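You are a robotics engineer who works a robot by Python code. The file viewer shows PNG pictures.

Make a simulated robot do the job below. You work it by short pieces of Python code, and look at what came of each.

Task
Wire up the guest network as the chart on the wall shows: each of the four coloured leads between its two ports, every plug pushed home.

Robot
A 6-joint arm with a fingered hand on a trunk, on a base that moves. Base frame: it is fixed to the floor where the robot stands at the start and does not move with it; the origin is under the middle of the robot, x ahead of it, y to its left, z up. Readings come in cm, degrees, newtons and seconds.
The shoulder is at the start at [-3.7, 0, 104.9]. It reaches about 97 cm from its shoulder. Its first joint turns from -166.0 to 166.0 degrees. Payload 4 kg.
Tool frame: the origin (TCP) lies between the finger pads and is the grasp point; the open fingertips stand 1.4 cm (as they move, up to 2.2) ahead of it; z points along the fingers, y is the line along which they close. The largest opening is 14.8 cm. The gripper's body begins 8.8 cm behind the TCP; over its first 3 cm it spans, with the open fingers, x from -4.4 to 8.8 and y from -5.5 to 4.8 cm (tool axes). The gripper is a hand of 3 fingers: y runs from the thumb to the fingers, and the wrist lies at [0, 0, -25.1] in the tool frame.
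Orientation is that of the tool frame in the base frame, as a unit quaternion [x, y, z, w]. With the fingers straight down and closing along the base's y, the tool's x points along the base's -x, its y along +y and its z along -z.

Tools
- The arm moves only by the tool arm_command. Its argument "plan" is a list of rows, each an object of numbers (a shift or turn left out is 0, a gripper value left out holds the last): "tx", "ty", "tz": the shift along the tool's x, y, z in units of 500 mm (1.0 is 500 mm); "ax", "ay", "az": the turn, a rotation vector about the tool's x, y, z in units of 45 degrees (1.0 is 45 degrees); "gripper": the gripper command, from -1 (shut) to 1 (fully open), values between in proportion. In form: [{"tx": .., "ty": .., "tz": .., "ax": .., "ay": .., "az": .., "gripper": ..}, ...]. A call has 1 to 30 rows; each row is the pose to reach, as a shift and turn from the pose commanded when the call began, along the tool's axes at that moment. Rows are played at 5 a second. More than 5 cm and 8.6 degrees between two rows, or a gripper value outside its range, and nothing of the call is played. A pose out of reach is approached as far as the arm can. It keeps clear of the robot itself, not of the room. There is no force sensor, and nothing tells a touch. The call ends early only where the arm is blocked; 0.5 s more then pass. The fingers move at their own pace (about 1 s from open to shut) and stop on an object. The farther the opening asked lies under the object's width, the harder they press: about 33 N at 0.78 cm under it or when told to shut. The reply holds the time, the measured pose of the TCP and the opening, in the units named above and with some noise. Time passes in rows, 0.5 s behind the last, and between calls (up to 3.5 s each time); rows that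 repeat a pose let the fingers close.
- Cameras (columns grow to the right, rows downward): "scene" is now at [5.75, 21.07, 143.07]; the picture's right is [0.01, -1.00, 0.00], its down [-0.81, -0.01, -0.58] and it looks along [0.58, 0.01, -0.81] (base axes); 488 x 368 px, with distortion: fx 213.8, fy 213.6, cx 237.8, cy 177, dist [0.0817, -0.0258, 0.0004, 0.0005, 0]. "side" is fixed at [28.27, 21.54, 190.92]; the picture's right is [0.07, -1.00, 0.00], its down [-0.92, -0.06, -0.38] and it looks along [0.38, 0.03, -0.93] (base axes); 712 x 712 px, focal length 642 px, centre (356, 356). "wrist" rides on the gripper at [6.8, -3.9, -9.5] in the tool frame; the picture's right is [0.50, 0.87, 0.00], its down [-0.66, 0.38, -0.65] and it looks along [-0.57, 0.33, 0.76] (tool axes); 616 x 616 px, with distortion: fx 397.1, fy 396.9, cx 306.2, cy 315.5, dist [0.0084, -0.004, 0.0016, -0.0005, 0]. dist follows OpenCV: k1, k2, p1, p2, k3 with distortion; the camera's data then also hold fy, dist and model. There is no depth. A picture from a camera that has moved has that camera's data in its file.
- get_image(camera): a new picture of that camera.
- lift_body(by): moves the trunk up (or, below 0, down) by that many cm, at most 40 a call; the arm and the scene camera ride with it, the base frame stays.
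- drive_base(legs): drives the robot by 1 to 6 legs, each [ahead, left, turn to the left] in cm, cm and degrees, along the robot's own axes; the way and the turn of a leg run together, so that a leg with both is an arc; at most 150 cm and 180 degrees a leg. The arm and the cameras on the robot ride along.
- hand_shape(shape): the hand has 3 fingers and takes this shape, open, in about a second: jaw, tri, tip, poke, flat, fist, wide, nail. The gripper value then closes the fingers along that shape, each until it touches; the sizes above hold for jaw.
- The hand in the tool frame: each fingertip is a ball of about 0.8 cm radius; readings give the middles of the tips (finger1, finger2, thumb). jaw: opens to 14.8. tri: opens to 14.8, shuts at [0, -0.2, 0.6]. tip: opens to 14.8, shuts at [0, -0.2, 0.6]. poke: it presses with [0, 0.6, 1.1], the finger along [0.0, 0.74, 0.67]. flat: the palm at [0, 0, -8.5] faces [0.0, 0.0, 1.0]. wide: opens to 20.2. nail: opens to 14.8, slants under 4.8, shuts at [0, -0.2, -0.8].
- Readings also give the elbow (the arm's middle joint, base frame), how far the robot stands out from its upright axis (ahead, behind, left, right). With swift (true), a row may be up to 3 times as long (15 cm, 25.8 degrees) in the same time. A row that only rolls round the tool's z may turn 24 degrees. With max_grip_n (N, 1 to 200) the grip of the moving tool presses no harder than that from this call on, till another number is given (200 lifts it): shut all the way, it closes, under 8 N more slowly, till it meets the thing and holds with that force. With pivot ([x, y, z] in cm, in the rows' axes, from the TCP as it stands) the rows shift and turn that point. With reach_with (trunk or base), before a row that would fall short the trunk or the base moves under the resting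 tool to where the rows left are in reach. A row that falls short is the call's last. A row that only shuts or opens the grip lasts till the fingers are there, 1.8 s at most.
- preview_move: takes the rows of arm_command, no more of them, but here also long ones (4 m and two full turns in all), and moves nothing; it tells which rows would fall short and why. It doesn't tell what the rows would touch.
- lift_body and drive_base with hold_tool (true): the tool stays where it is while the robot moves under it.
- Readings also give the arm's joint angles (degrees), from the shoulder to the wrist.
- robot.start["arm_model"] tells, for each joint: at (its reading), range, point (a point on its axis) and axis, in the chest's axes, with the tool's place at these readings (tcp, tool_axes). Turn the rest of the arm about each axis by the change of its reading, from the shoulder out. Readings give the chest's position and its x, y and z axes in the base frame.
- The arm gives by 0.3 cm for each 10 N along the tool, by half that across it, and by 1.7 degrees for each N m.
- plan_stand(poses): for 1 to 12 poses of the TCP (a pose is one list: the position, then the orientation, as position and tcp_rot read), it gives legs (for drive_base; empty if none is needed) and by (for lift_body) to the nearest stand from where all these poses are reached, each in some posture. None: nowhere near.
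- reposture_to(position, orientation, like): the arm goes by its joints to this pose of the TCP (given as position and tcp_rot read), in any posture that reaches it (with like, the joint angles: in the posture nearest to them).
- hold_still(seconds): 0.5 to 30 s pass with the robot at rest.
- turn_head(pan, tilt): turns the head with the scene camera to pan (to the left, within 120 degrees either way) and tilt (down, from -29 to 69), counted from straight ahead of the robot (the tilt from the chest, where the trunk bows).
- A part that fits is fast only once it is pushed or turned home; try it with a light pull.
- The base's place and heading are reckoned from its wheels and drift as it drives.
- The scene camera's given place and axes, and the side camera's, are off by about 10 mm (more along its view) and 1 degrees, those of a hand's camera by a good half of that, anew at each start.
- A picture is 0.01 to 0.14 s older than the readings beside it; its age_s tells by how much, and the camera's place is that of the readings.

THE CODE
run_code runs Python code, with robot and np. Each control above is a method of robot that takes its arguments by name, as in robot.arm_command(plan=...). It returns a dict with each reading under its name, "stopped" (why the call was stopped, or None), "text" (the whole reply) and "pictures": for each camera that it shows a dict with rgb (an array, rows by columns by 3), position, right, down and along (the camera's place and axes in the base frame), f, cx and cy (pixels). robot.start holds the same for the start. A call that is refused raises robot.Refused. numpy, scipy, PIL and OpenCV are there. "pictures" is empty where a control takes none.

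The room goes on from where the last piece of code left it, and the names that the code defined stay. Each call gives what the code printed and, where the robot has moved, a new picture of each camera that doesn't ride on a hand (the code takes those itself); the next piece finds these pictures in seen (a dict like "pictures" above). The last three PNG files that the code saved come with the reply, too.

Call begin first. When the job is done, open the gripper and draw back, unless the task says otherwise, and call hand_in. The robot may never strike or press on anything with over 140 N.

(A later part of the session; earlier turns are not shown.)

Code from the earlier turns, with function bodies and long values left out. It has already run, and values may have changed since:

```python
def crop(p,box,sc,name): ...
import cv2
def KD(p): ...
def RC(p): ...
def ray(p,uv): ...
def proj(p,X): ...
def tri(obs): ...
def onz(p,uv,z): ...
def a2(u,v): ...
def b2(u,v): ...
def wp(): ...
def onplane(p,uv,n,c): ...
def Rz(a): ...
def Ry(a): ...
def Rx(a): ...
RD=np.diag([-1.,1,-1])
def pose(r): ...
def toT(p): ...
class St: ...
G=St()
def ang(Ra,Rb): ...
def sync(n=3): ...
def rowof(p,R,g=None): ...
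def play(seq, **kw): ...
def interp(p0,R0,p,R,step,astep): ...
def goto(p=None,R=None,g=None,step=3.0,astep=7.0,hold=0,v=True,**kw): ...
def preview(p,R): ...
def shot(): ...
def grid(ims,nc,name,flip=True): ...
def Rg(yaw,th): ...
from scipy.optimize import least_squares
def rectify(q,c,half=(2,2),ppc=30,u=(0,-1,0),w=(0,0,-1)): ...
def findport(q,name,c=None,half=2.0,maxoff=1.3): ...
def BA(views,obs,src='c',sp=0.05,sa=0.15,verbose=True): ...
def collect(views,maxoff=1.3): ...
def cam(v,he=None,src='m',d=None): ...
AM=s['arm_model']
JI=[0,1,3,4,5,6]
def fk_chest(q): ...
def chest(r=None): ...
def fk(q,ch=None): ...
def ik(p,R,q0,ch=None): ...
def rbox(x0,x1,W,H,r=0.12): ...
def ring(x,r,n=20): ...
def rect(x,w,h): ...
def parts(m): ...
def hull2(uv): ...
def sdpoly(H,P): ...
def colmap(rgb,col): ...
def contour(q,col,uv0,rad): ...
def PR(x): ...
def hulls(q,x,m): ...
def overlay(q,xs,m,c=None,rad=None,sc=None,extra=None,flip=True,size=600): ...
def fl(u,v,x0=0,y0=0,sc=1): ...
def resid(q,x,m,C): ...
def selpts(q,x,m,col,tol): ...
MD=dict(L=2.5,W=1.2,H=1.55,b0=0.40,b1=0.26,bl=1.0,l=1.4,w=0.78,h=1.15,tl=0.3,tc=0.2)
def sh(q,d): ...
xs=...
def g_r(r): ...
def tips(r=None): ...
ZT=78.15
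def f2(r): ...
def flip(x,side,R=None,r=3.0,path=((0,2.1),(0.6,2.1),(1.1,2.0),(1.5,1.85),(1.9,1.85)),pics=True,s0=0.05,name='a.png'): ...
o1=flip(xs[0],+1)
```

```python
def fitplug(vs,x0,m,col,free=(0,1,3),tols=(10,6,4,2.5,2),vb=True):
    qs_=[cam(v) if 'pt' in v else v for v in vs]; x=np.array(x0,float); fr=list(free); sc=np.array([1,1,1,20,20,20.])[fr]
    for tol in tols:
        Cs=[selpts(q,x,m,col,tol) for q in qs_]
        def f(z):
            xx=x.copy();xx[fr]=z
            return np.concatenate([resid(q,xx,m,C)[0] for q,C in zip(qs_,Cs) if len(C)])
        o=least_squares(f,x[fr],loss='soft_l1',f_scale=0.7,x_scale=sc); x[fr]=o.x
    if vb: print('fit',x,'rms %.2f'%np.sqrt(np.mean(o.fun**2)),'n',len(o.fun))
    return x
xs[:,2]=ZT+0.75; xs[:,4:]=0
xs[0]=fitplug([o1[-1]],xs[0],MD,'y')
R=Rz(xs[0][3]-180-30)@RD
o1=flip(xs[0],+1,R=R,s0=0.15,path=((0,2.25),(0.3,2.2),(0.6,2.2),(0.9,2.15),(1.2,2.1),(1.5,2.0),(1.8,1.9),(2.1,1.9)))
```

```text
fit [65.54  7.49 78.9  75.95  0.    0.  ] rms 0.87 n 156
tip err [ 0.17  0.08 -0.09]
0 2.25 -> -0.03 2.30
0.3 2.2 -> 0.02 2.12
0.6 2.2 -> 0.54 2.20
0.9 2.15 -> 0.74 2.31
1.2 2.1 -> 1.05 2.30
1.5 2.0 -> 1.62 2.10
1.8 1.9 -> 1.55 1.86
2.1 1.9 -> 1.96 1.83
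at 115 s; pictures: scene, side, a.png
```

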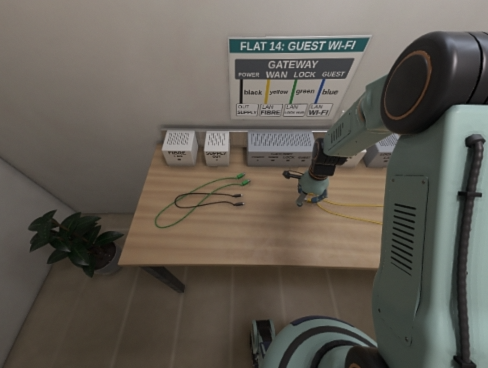

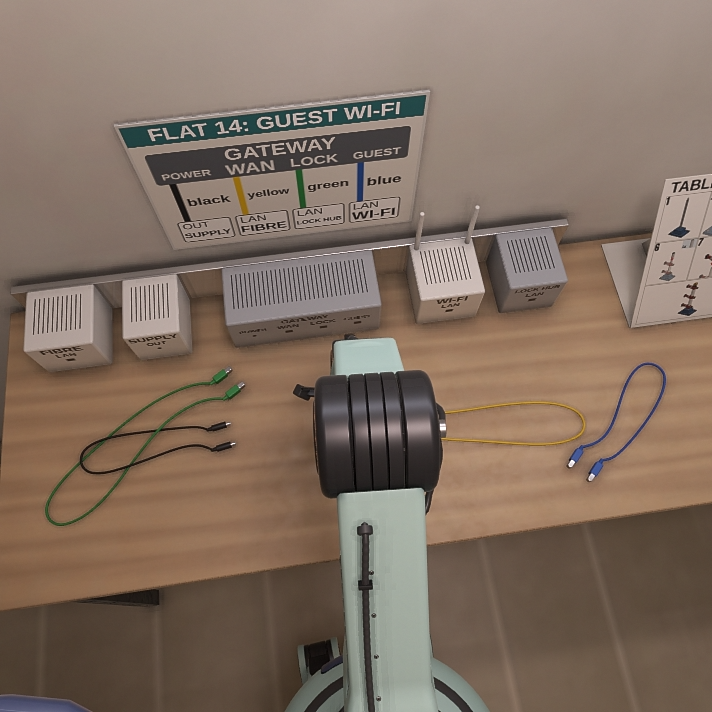

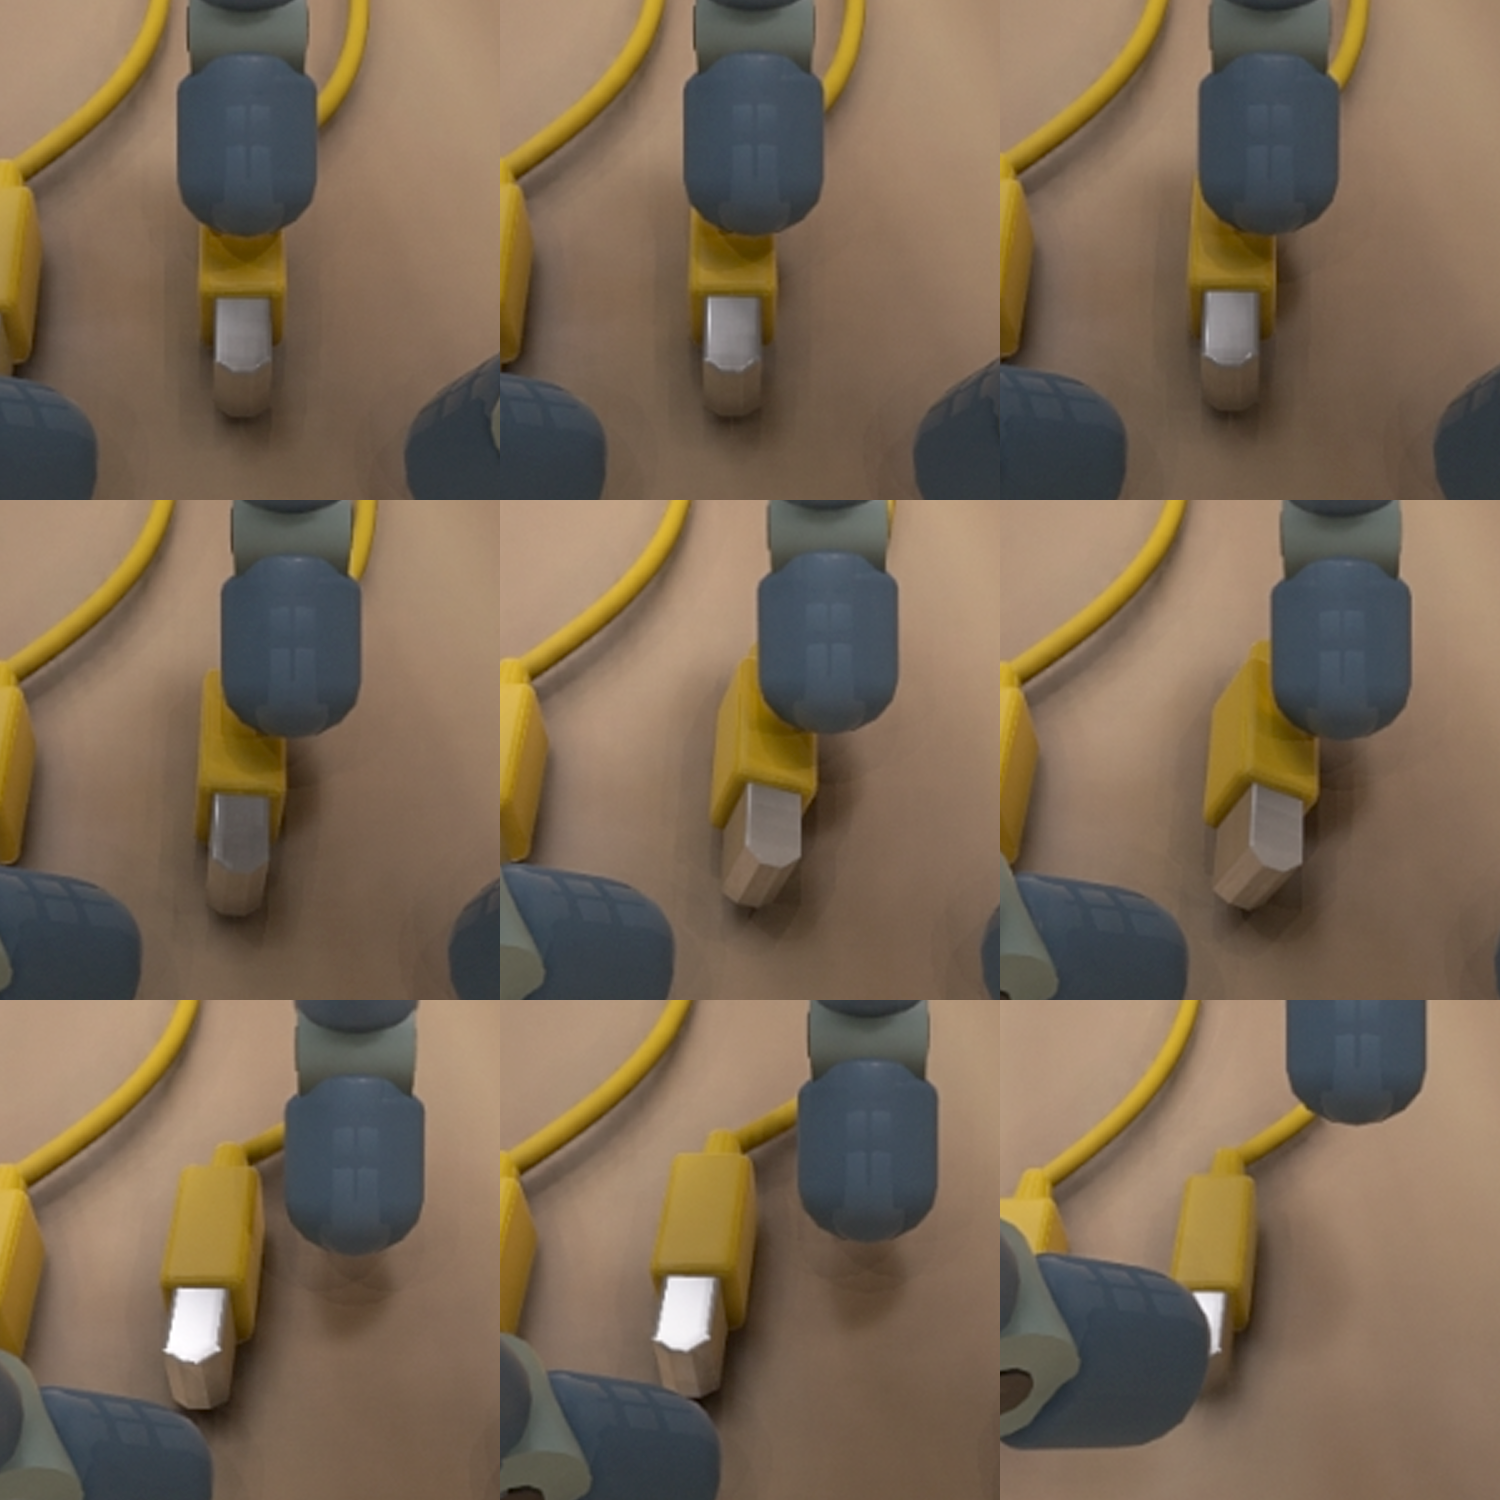

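```python
xs[0]=fitplug([o1[-2],o1[-3]],xs[0],MD,'y')
R=Rz(xs[0][3]-180-30)@RD
o1=flip(xs[0],+1,R=R,s0=0.1,path=((0,2.0),(0.3,2.0),(0.6,2.0),(0.9,2.0),(1.2,2.0),(1.5,2.0),(1.9,2.0),(2.3,2.0)))
```

```text
fit [ 64.44   3.94  78.9  235.69   0.     0.  ] rms 1.06 n 162
tip err [ 0.02  0.04 -0.06]
0 2.0 -> 0.08 2.37
0.3 2.0 -> 0.21 2.41
0.6 2.0 -> 0.52 2.16
0.9 2.0 -> 1.22 2.20
1.2 2.0 -> 1.06 2.43
1.5 2.0 -> 1.45 2.21
1.9 2.0 -> 1.97 2.10
2.3 2.0 -> 2.08 2.01
at 130 s; pictures: scene, side, a.png
```

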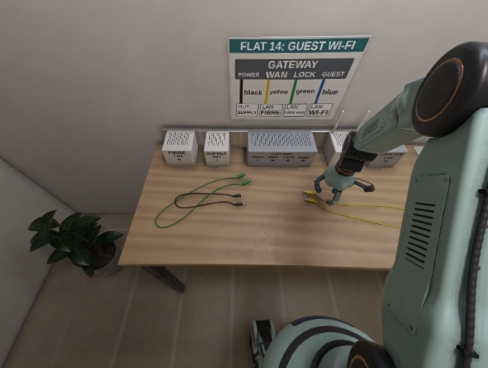

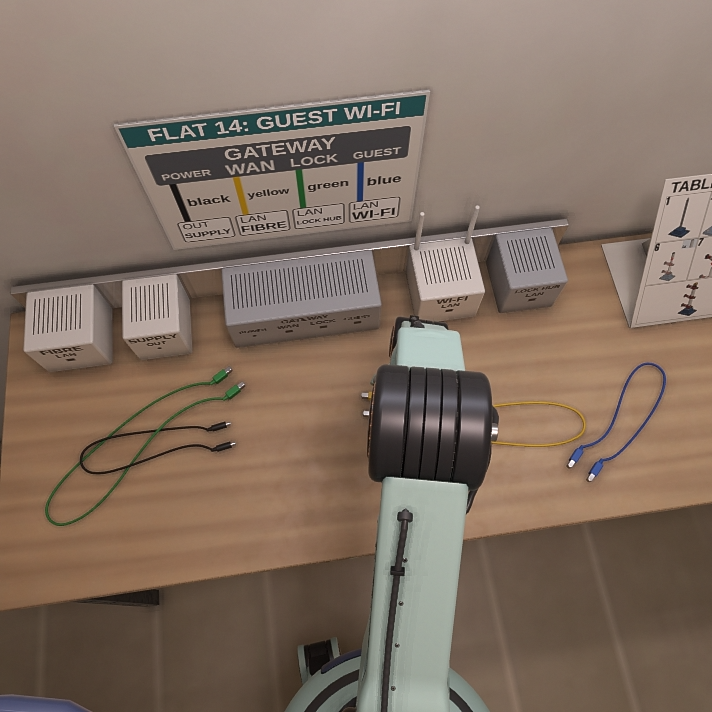

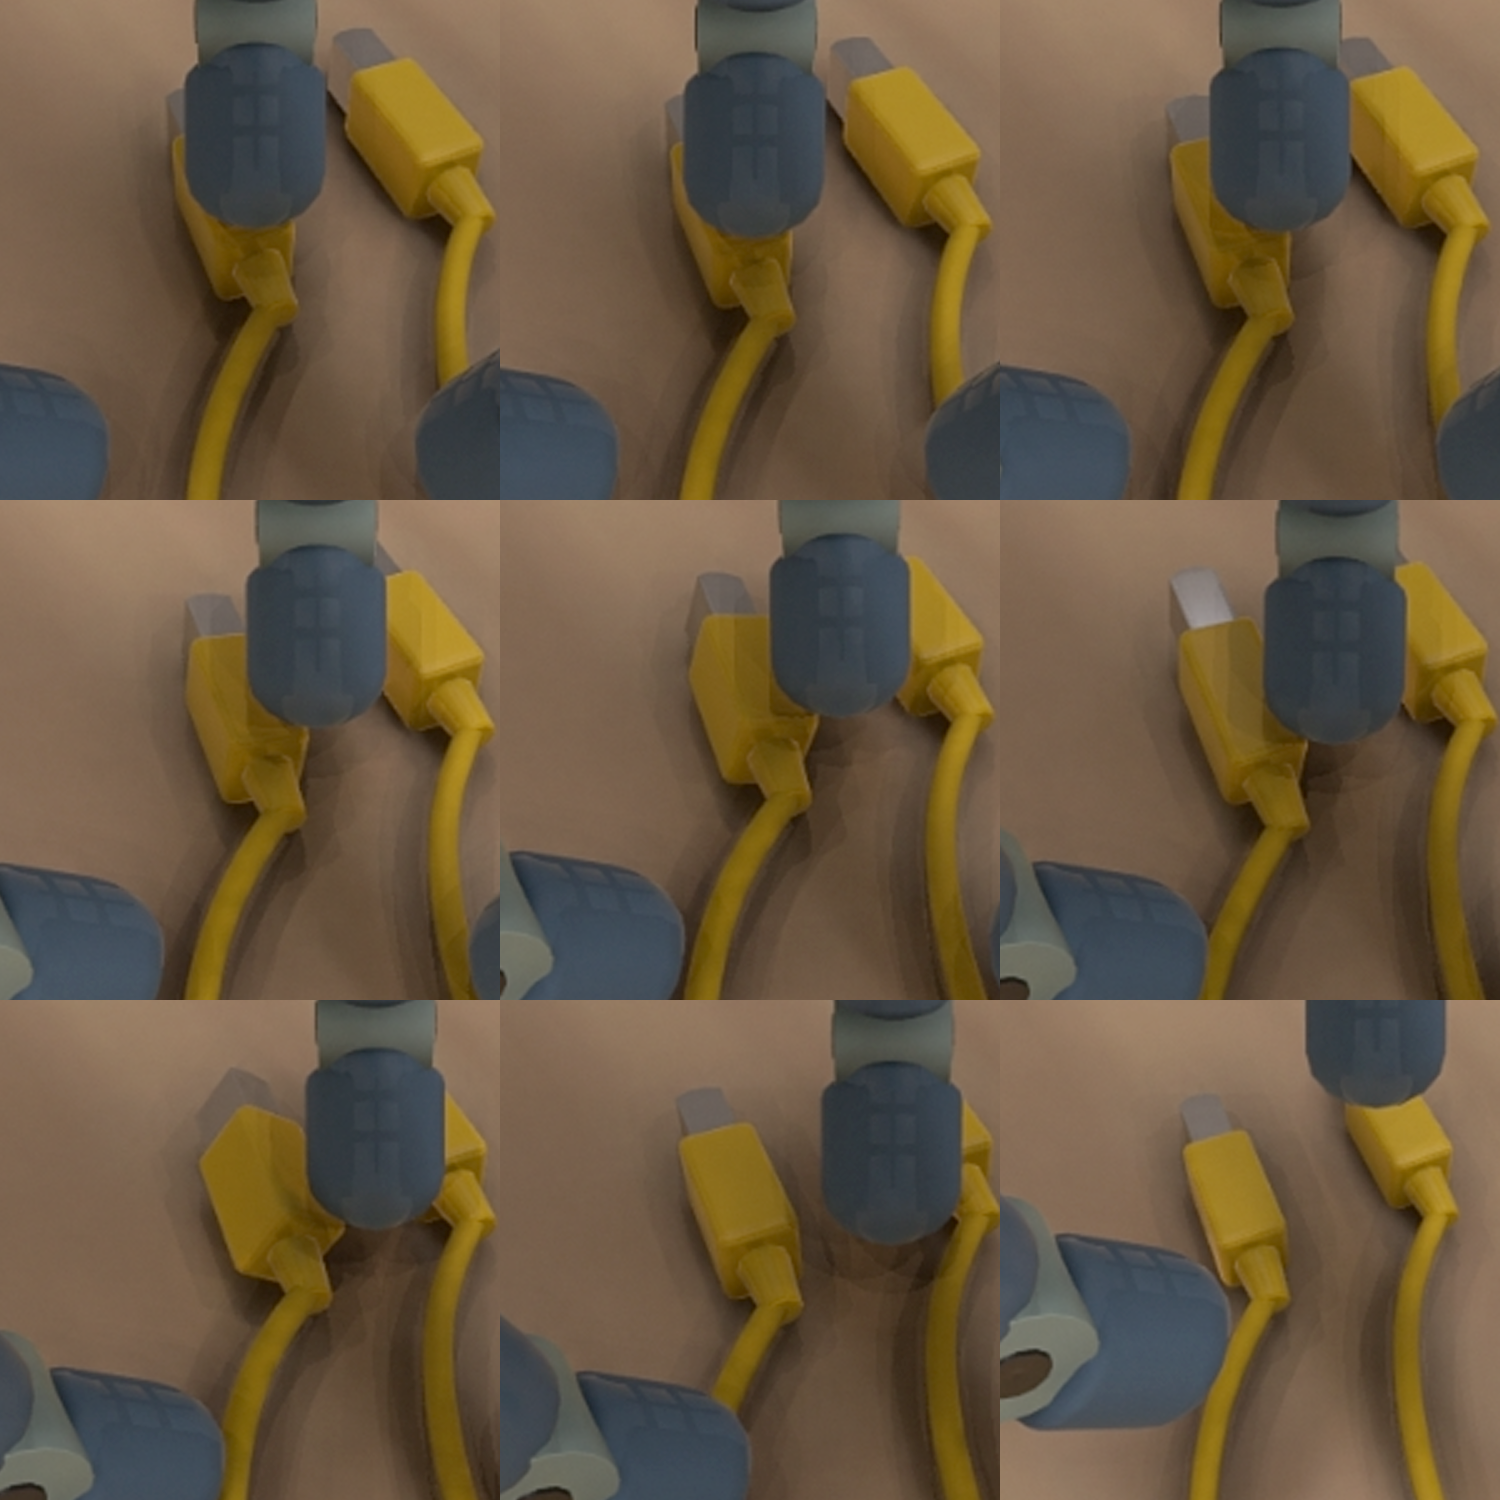

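```python
def fitplug(vs,x0,m,col,free=(0,1,3),tols=(12,8,5,3,2),vb=True,search=1.5,ys=20,sig=(1.0,1.0,.3,12,10,10)):
    qs_=[cam(v) if 'pt' in v else v for v in vs]; x=np.array(x0,float); fr=list(free); sc=np.array([1,1,1,20,20,20.])[fr]
    if search:
        ms=[cv2.GaussianBlur(np.clip(colmap(q['rgb'],col),-1,1).astype(np.float32),(0,0),1.5) for q in qs_]
        def score(xx):
            t=0
            for q,mm in zip(qs_,ms):
                Hs=hulls(q,xx,m); k=np.zeros(mm.shape,np.uint8)
                for H in Hs[:2]: cv2.fillConvexPoly(k,np.round(H).astype(np.int32),1)
                kn=np.zeros(mm.shape,np.uint8); cv2.fillConvexPoly(kn,np.round(Hs[2]).astype(np.int32),1)
                t+=mm[k>0].sum()-0.5*np.maximum(mm[(kn>0)&(k==0)],0).sum()
            return t
        for st,n,ya in((search/3,3,ys),(search/8,2,ys/3)):
            cand=[]
            for a in np.arange(-n,n+1)*st:
                for b in np.arange(-n,n+1)*st:
                    for y in(-ya,0,ya):
                        xx=x.copy();xx[3]+=y; xx[:3]=x[:3]+[a,b,0]+(PR(x)-PR(xx))@[-1.3,0,0]; cand.append((score(xx),xx))
            x=max(cand,key=lambda c:c[0])[1]
    xi=x.copy()
    for tol in tols:
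        Cs=[selpts(q,x,m,col,tol) for q in qs_]
        def f(z):
            xx=x.copy();xx[fr]=z
            return np.concatenate([resid(q,xx,m,C)[0] for q,C in zip(qs_,Cs) if len(C)]+[((xx-xi)/np.array(sig))[fr]])
        o=least_squares(f,x[fr],loss='soft_l1',f_scale=0.7,x_scale=sc,bounds=(xi[fr]-2.5*np.array(sig)[fr],xi[fr]+2.5*np.array(sig)[fr])); x[fr]=o.x
    if vb: print('fit',x,'rms %.2f'%np.sqrt(np.mean(o.fun**2)),'n',len(o.fun))
    return x
MD.update(H=1.45,W=1.27)
def show(vs,xs_,m,name='a.png',nc=3,**k):
    xs_=np.atleast_2d(xs_)
    grid([overlay(cam(v),x,m,size=500,**k) for x in xs_ for v in vs],min(nc,len(vs)*len(xs_)),name,False)
goto((66,6,84),Rg(-12,0),g=g_r(6),hold=3); va=shot()
goto((66,6,84),Rg(60,0),hold=2); vb=shot()
xs[0]=[65.7,7.4,ZT+.73,76,0,0]
for j in range(2): xs[j]=fitplug([va,vb],xs[j],MD,'y')
show([va,vb],xs,MD,nc=2)
```

```text
at [65.59  2.69 84.09] err [-0.41 -3.31  0.09] ang 127.58 w 10.07 q [12.3, 41.9, 0.0, 104.0, -0.1, 28.2, -172.8]
at [65.67  2.72 84.1 ] err [-0.33 -3.28  0.1 ] ang 162.86 w 10.07 q [11.6, 42.0, 0.0, 103.8, -2.5, 28.6, -172.5]
fit [65.77  7.16 78.88 78.47  0.    0.  ] rms 1.17 n 270
fit [69.29  6.78 78.9  78.82  0.    0.  ] rms 1.32 n 354
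at 132 s; pictures: scene, side, a.png
```

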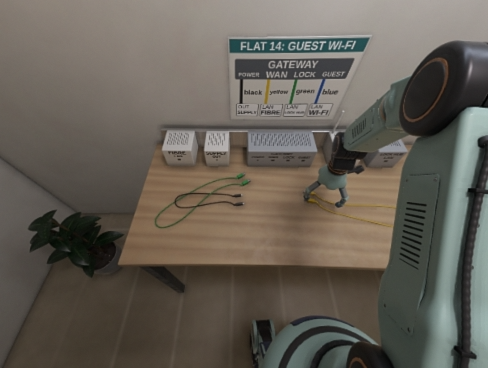

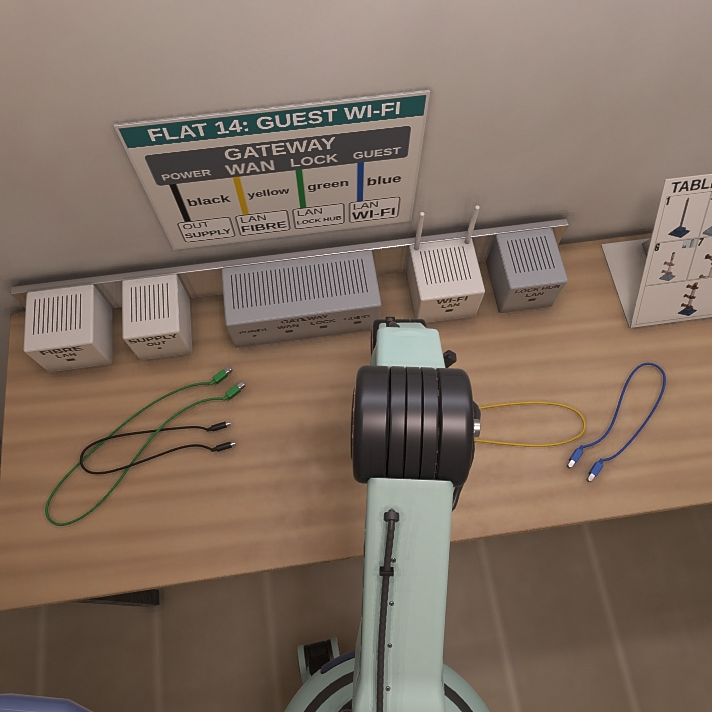

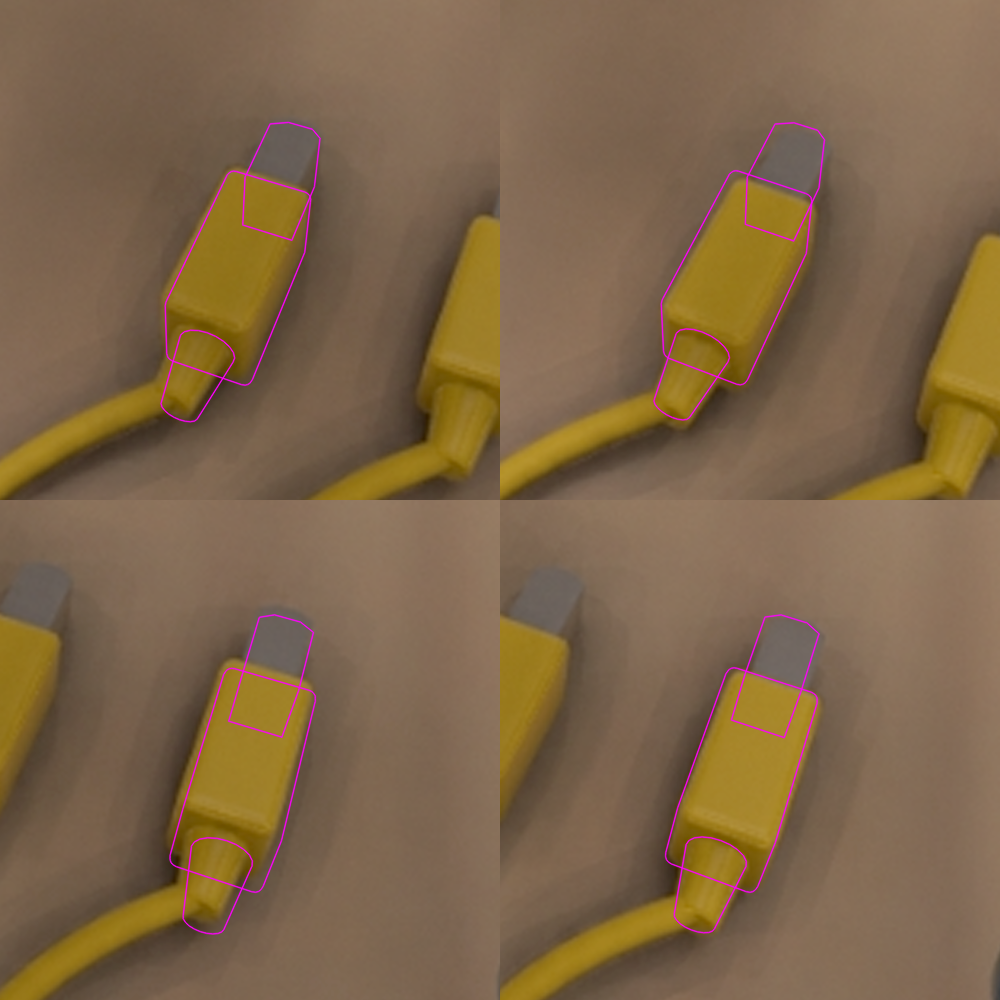

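```python
def play(seq,tol=(1.2,4),**kw):
    for i in range(0,len(seq),30):
        ch=seq[i:i+30]
        r=robot.arm_command(plan=[rowof(*c) for c in ch],**kw)
        G.p,G.R=np.array(ch[-1][0],float),ch[-1][1]; G.last=r
        for c in ch:
            if c[2] is not None: G.g=c[2]
        pm,Rm=pose(r)
        if r['stopped'] or np.linalg.norm(pm-G.p)>tol[0] or ang(Rm,G.R)>tol[1] or 'short' in r['text']:
            print('STOPPED/SHORT',pm-G.p,ang(Rm,G.R),r['text']); sync(); raise RuntimeError('stopped')
    return r
LIM=np.array(AM['range'])
def trace(seq,q=None):
    q=np.array(G.last['joint angles'] if q is None else q,float); out=[q]; ok=True; mx=0
    for p,R,_ in seq:
        q2,e=ik(p,R,q); mx=max(mx,abs(q2-q).max()); q=q2; out.append(q)
        if e>0.3 or any((q[JI]<LIM[JI,0]+2)|(q[JI]>LIM[JI,1]-2)): ok=False
    return ok,mx,np.array(out)
def goto(p=None,R=None,g=None,step=3.0,astep=7.0,hold=0,v=True,maxdq=30,**kw):
    p=G.p if p is None else np.array(p,float); R=G.R if R is None else R
    seq=[(a,b,g) for a,b,_ in interp(G.p,G.R,p,R,step,astep)]
    if np.linalg.norm(p-G.p)>2 or ang(R,G.R)>3:
        ok,mx,qq=trace(seq)
        if not ok or mx>maxdq:
            print(qq); raise RuntimeError('path not ok %s %.1f'%(ok,mx))
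    seq+=[seq[-1]]*hold
    r=play(seq,**kw); pm,Rm=pose(r)
    if v: print('at',pm,'err',pm-p,'ang %.2f'%ang(R,Rm),'w',r['grip_width'],'q',r['joint angles'])
    return r
sync(); print(G.p, G.last['text'])
goto((66,5,85),Rz(0)@RD); goto((66,6,84),Rg(60,0),hold=2); va=shot()
goto((66,6,84),Rg(-12,0),hold=2); vb=shot()
for j in range(2): xs[j]=fitplug([va,vb],xs[j],MD,'y',search=0)
show([va,vb],xs,MD,nc=2)
```

```text
[65.67  2.72 84.11] t: 133.9
position: [63.61, 16.54, 84.11]
tcp_rot: [-0.676, 0.737, -0.016, -0.014]
grip_width: 10.07
shape: jaw
fingertips: [[5.2, 2.98, 0.58], [-5.17, 3.0, 0.6], [0.03, -6.01, 0.56]]
joint angles: [11.6, 42.0, 0.0, 103.8, -2.5, 28.6, -172.4]
elbow: [43.67, 18.15, 137.85]
trunk travel left (down, up): [-30.0, 1.7]
robot x, y, heading: [15.0, 17.69, 11.9]
stands out: [55.7, 26.0, 33.4, 26.0]
chest position: [10.48, 16.67, 115.69]
chest axes: [[0.9736, 0.2056, -0.099], [-0.2066, 0.9784, 0.0], [0.0969, 0.0205, 0.9951]]
head pan, tilt: [0.5, 54.5]
at [66.03  5.01 85.15] err [0.03 0.01 0.15] ang 0.31 w 10.07 q [10.1, 40.7, 0.0, 104.3, 2.3, 29.4, -102.1]
at [66.11  6.   84.07] err [0.11 0.   0.07] ang 0.20 w 10.07 q [9.0, 41.8, 0.0, 104.4, 2.2, 28.0, -11.1]
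at [66.13  5.96 84.08] err [ 0.13 -0.04  0.08] ang 0.24 w 10.07 q [9.0, 41.9, 0.0, 104.3, 1.7, 28.2, 61.3]
fit [65.92  7.23 78.88 78.07  0.    0.  ] rms 0.66 n 396
fit [69.42  6.93 78.9  78.2   0.    0.  ] rms 0.71 n 410
at 142 s; pictures: scene, side, a.png
```

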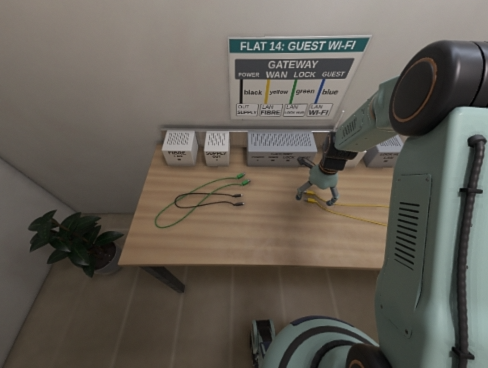

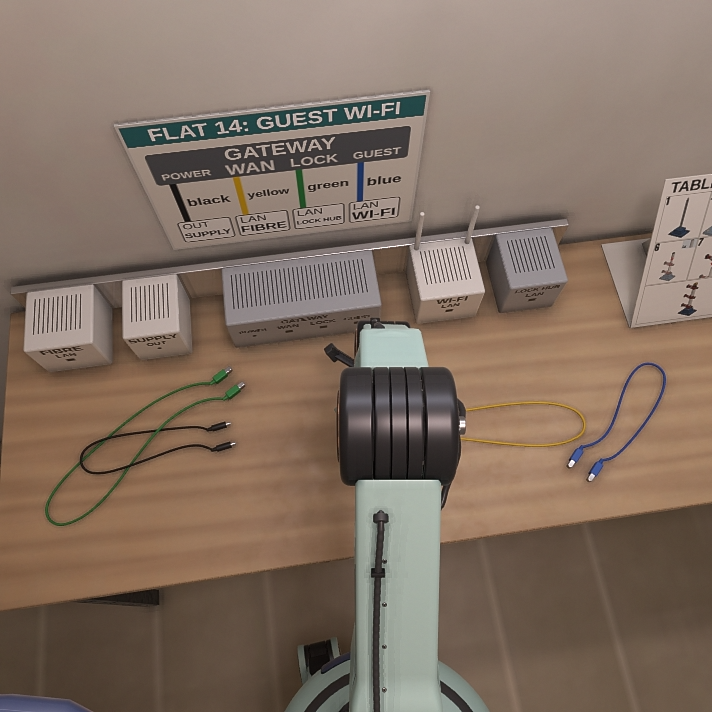

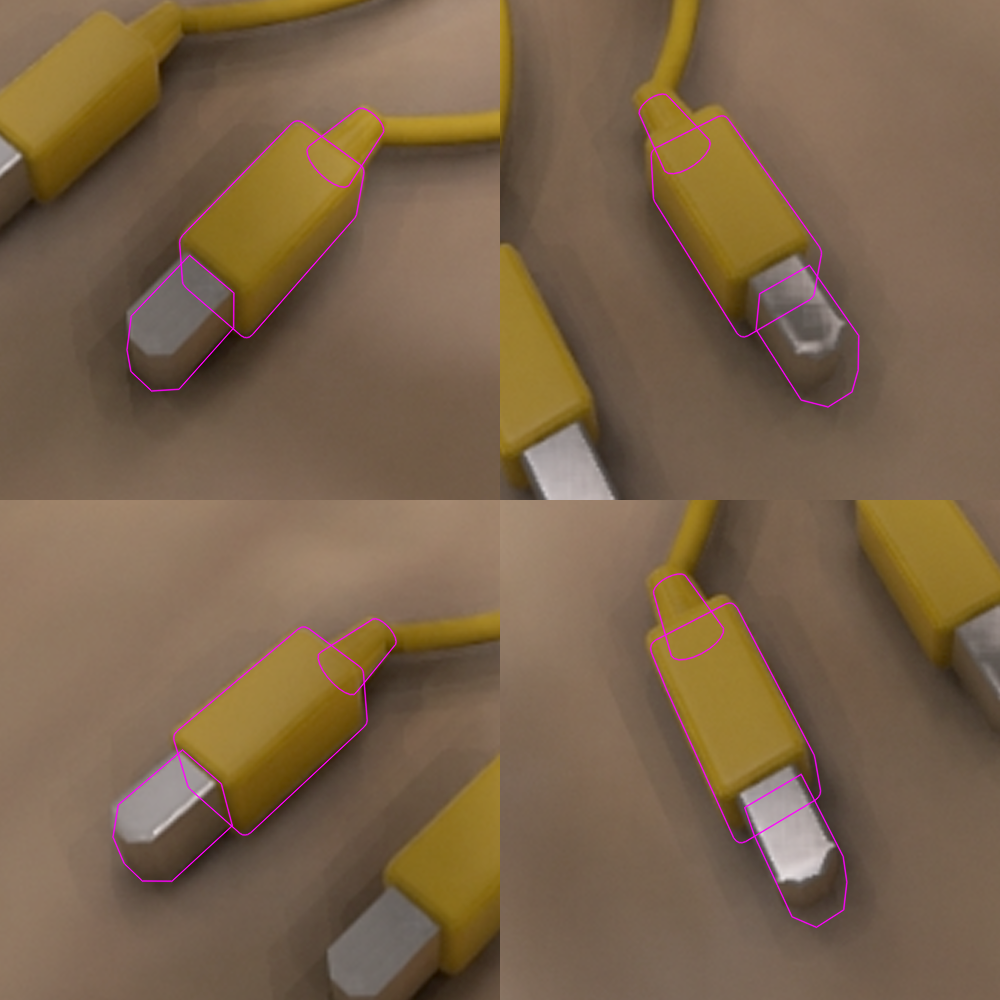

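```python
def sidepush(x,side,path,R=None,r=3.2,ax=-1.2,name='a.png',rad=130):
    d=Rz(x[3])@[1,0,0]; u=Rz(x[3])@[0,side,0]
    if R is None: R=Rz(x[3]-210)@RD
    c=np.array(x[:3])+ax*d; c[2]=ZT
    p=c-R@f2(r); a0=path[0][0]
    goto(p+a0*u+[0,0,5.5],R,g=g_r(r),hold=1,v=False)
    goto(p+a0*u+[0,0,2.7],hold=2,step=1.5,v=False)
    print('tip err',tips()[1]-(c+a0*u+[0,0,2.7])); out=[]
    for a,h in path:
        goto(p+a*u+[0,0,h],step=0.3,v=False); e=tips()[1]-c; print(a,h,'-> %.2f %.2f'%(e@u,e[2]))
        out.append(shot())
    goto(G.p+[0,0,3.5],step=1,v=False); out.append(shot())
    grid([overlay(cam(v),x,None,c=c+[0,0,1]+u*1.0,size=500,rad=rad) for v in out],3,name,False)
    return out
o1=sidepush(xs[0],+1,((-1.7,1.0),(-1.0,1.0),(-0.3,1.0),(0.1,1.4),(0.5,1.8),(0.9,2.1),(1.4,2.25),(2.2,2.25)))
```

```text
tip err [-0.14 -0.01  0.01]
-1.7 1.0 -> -1.69 0.96
-1.0 1.0 -> -0.96 1.04
-0.3 1.0 -> -0.26 1.06
0.1 1.4 -> 0.35 1.45
0.5 1.8 -> 0.56 1.95
0.9 2.1 -> 1.06 2.13
1.4 2.25 -> 1.42 2.36
2.2 2.25 -> 2.19 2.22
at 153 s; pictures: scene, side, a.png
```

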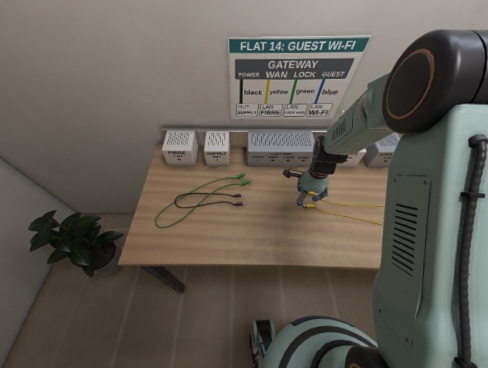

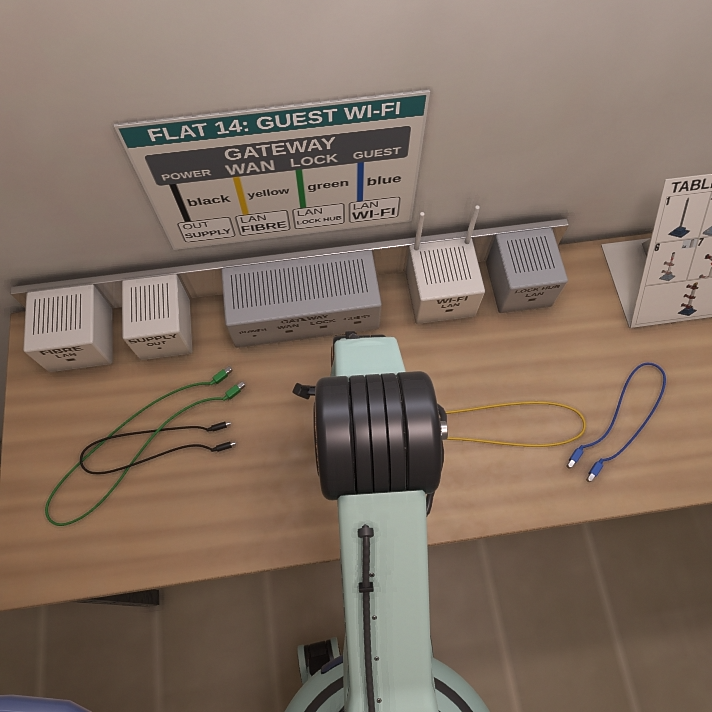

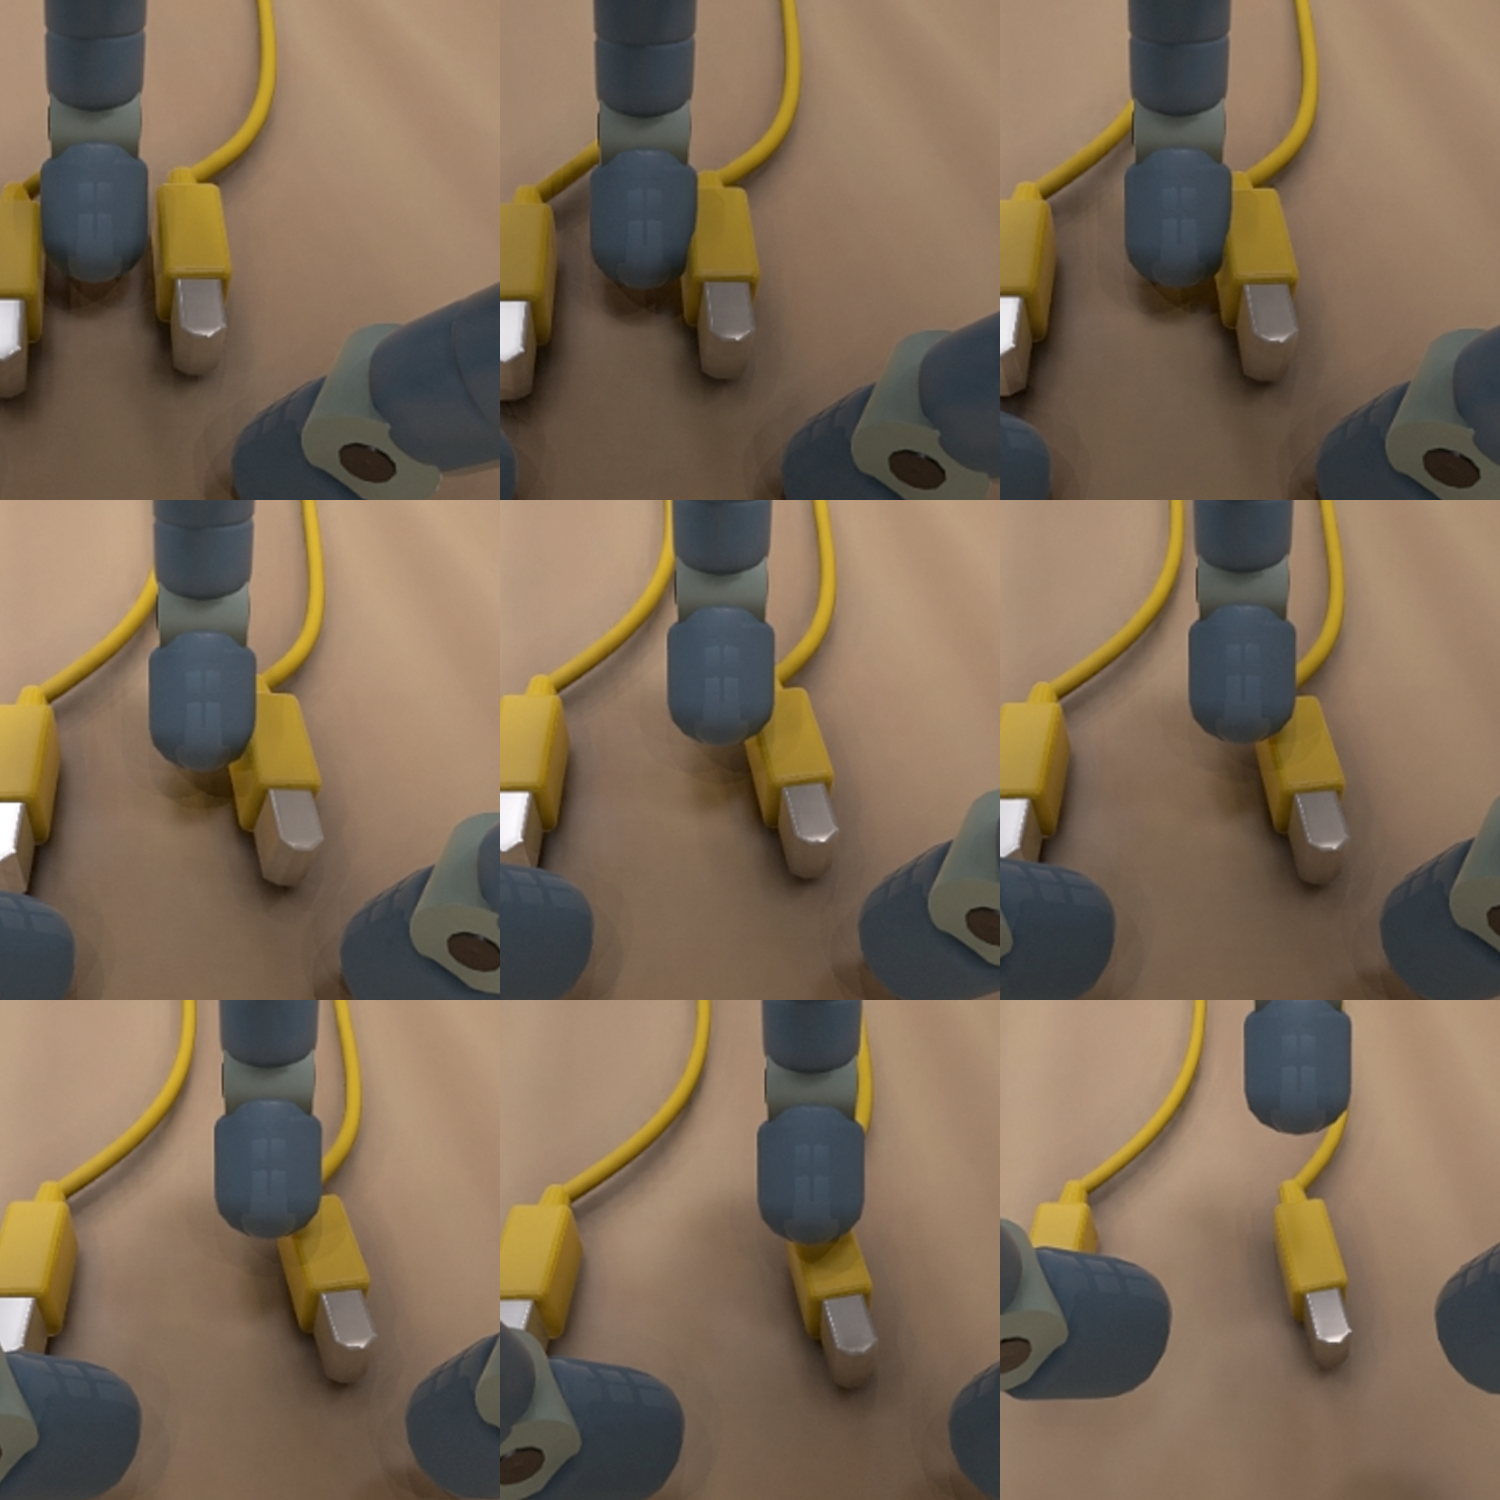

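```python
x=xs[0].copy(); x[:3]+=Rz(78)@[0,2.5,0]
x=fitplug([o1[-1]],x,MD,'y',search=0.8,ys=8)
def bodyc(x,a=-1.27): return x[:3]+PR(x)@[a,0,0]
R=Rg(x[3]-90,0); c=bodyc(x); u=Rz(x[3]-90)@[1,0,0]
# hand centre so that finger1 and the other two meet the plug together
pc=c-u*0.45; pc[2]=ZT+0.9+0.58
goto(pc+[0,0,3.5],R,g=g_r(2.9),hold=2); va=shot()
x=fitplug([va],x,MD,'y',search=0); c=bodyc(x); pc[:2]=(c-u*0.45)[:2]
goto(pc,step=0.8); vb=shot()
r=goto(g=-1,hold=5,max_grip_n=12); print(r['fingertips']); vc=shot()
r=goto(pc+[0,0,2],step=0.5); print(r['fingertips']); vd=shot()
grid([overlay(cam(v),x,MD if i<3 else None,size=600,rad=150) for i,v in enumerate((va,vb,vc,vd))],2,'a.png',False)
xs[0]=x
```

```text
fit [63.36  7.92 78.88 87.85  0.    0.  ] rms 0.85 n 152
at [62.97  6.63 83.1 ] err [ 0.11 -0.03 -0.03] ang 0.21 w 4.2 q [8.7, 40.4, 0.0, 110.8, 2.0, 22.9, 51.5]
fit [63.26  7.93 78.88 88.44  0.    0.  ] rms 0.82 n 247
at [62.85  6.75 79.63] err [ 0.07  0.07 -0.  ] ang 0.21 w 4.2 q [8.7, 45.0, 0.0, 109.9, 2.4, 19.3, 51.1]
at [62.83  6.74 79.65] err [0.06 0.07 0.02] ang 0.21 w 1.46 q [8.7, 45.0, 0.0, 109.9, 2.3, 19.3, 51.1]
[[1.52, 0.76, 0.6], [-1.01, 0.53, 0.38], [0.08, -1.04, 0.45]]
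at [62.82  6.62 81.55] err [ 0.04 -0.05 -0.08] ang 0.29 w 1.52 q [8.7, 42.4, 0.0, 110.6, 2.1, 21.2, 51.4]
[[1.52, 0.76, 0.6], [-1.14, 0.39, 0.43], [-0.01, -1.08, 0.31]]
at 160 s; pictures: scene, side, a.png
```

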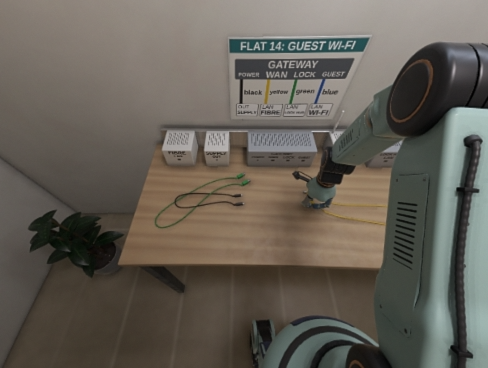

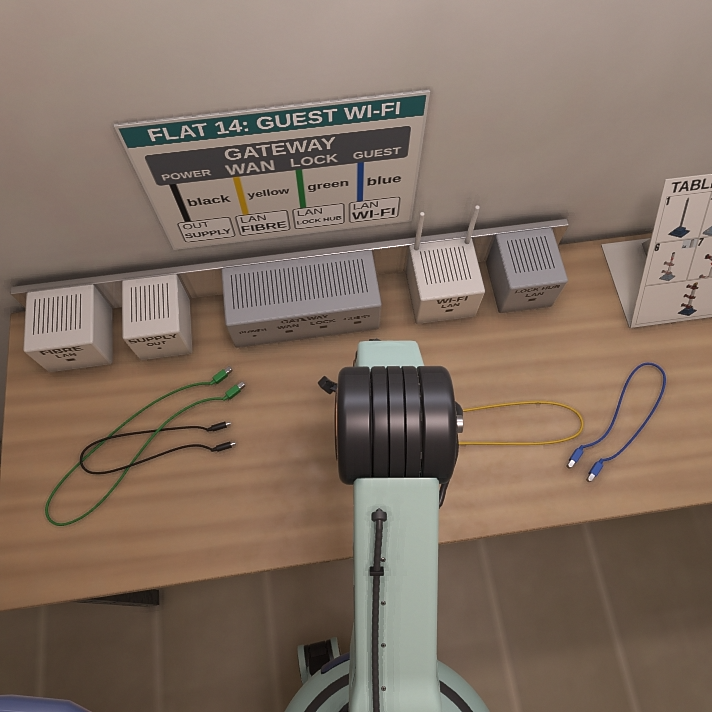

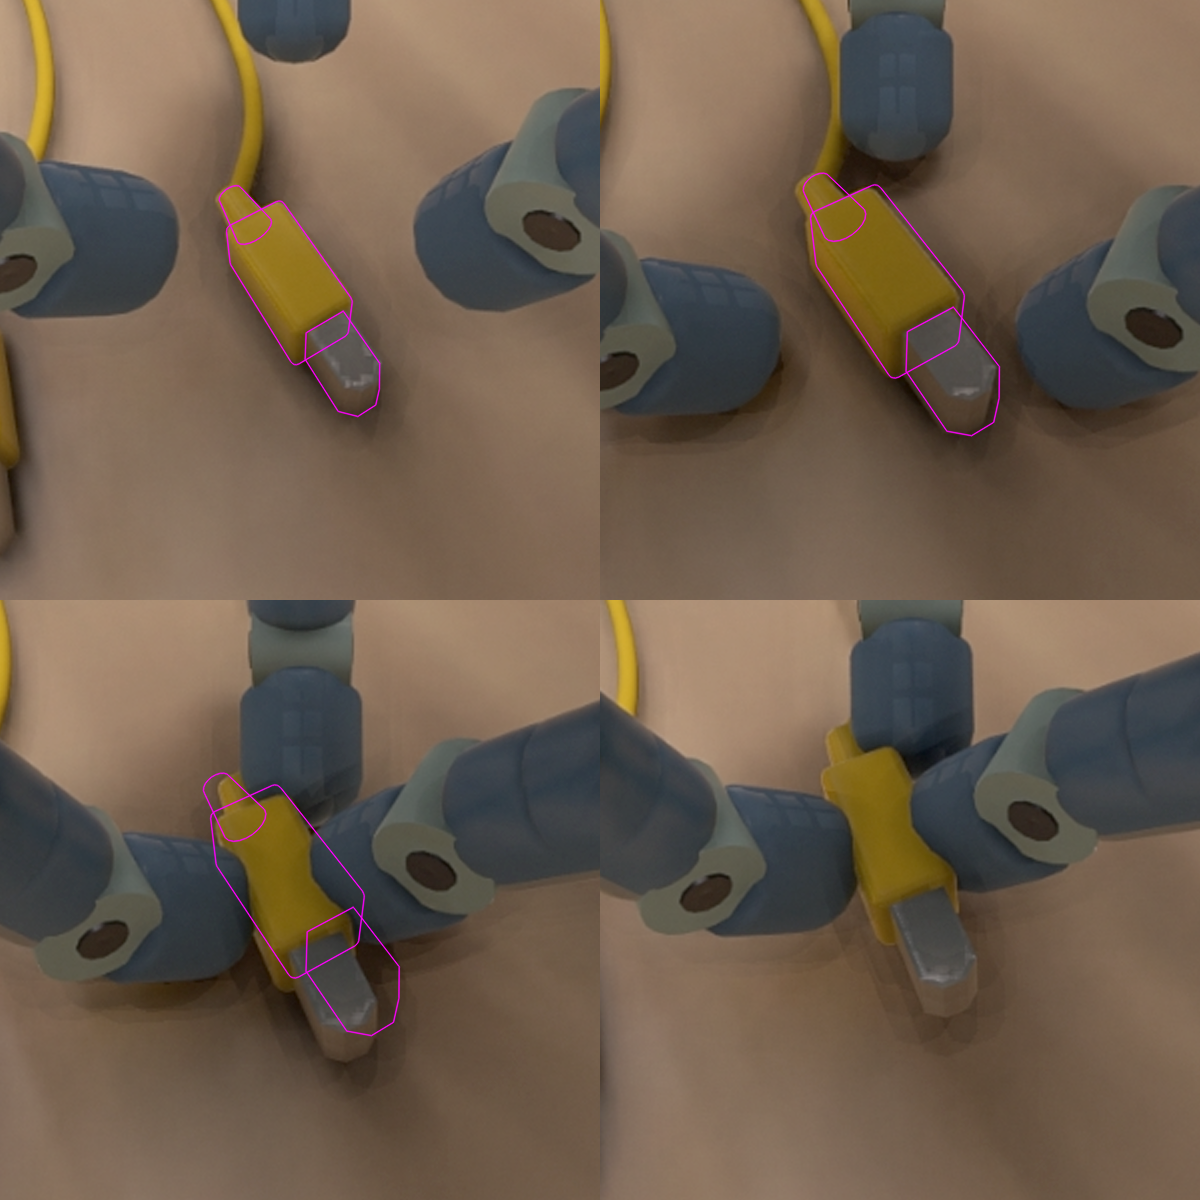

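```python
def ikpos(p,q0):
    q=np.array(q0,float)
    def res(z):
        q[[0,1,3]]=z; return fk(q)[0]-p
    o=least_squares(res,q[[0,1,3]],method='lm'); q[[0,1,3]]=o.x; return q
def bestik(p,R,neg=None):
    q0=np.array(G.last['joint angles'],float); sols=[]
    for q4 in(-120,-50,0,50,120):
        for q5 in(-40,40):
            q,e=ik(p,R,[q0[0],45,0,100,q4,q5,q0[6]])
            q=(q+180)%360-180
            if e<0.2 and not any((q[JI]<LIM[JI,0]+3)|(q[JI]>LIM[JI,1]-3)) and(neg is None or(q[5]<0)==neg): sols.append((abs(q-q0)[4:].sum(),q))
    if not sols: raise RuntimeError('no ik')
    return min(sols,key=lambda a:a[0])[1]
def gotoj(p,R,neg=None,g=None,dq=5.0,step=2.5,hold=1,dry=False,**kw):
    p=np.array(p,float); q1=bestik(p,R,neg); q0=ik(G.p,G.R,G.last['joint angles'])[0]
    if abs(q0-G.last['joint angles']).max()>4: q0=np.array(G.last['joint angles'],float)
    n=int(max(2,np.ceil(abs(q1-q0)[4:].max()/dq),np.ceil(np.linalg.norm(p-G.p)/step)))
    while True:
        seq=[]
        for k in range(1,n+1):
            pk=G.p+(p-G.p)*k/n; q=ikpos(pk,q0+(q1-q0)*k/n); seq.append((pk,fk(q)[1],g))
        seq[-1]=(p,R,g); Rs=[G.R]+[c[1] for c in seq]
        if max(ang(a,b) for a,b in zip(Rs,Rs[1:]))<7.5: break
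        n+=2
    tl=[np.degrees(np.arccos(-c[1][2,2])) for c in seq]
    if dry: print('q0',q0,'q1',q1,'tilt',np.round(tl),'dir',np.round([np.degrees(np.arctan2(c[1][1,2],c[1][0,2])) for c in seq])); return
    r=play(seq+[seq[-1]]*hold,**kw); pm,Rm=pose(r)
    print('at',pm,'err',pm-p,'ang %.2f'%ang(R,Rm),'w',r['grip_width'],'q',r['joint angles']); return r
goto((62,7,83))
gotoj((61,7,83),Rg(-2,60),neg=True,dry=True)
r=gotoj((61,7,83),Rg(-2,60),neg=True); print(r['fingertips']); va=shot()
grid([va,vd],2,'a.png')
```

```text
at [62.08  7.02 82.98] err [ 0.08  0.02 -0.02] ang 0.29 w 1.52 q [8.5, 39.8, 0.0, 112.8, 2.0, 21.5, 51.7]
q0 [  8.51  40.17   0.   112.48   2.26  21.74  51.31] q1 [ 14.22  58.83   0.   142.06 -11.47 -86.12  55.72] tilt [ 3.  6.  9. 12. 15. 18. 20. 23. 26. 28. 31. 34. 36. 39. 41. 44. 47. 49. 52. 54. 57. 60.] dir [-15. -14. -13. -12. -11. -10.  -9.  -9.  -8.  -7.  -6.  -6.  -5.  -5.  -4.  -4.  -3.  -3.  -3.  -2.  -2.  -2.]
at [60.99  6.95 83.03] err [-0.01 -0.05  0.03] ang 0.47 w 1.43 q [14.3, 58.7, 0.0, 142.2, -11.5, -86.3, 56.0]
[[1.66, 0.63, 0.54], [-0.97, 0.32, 0.41], [0.04, -0.98, 0.34]]
at 166 s; pictures: scene, side, a.png
```

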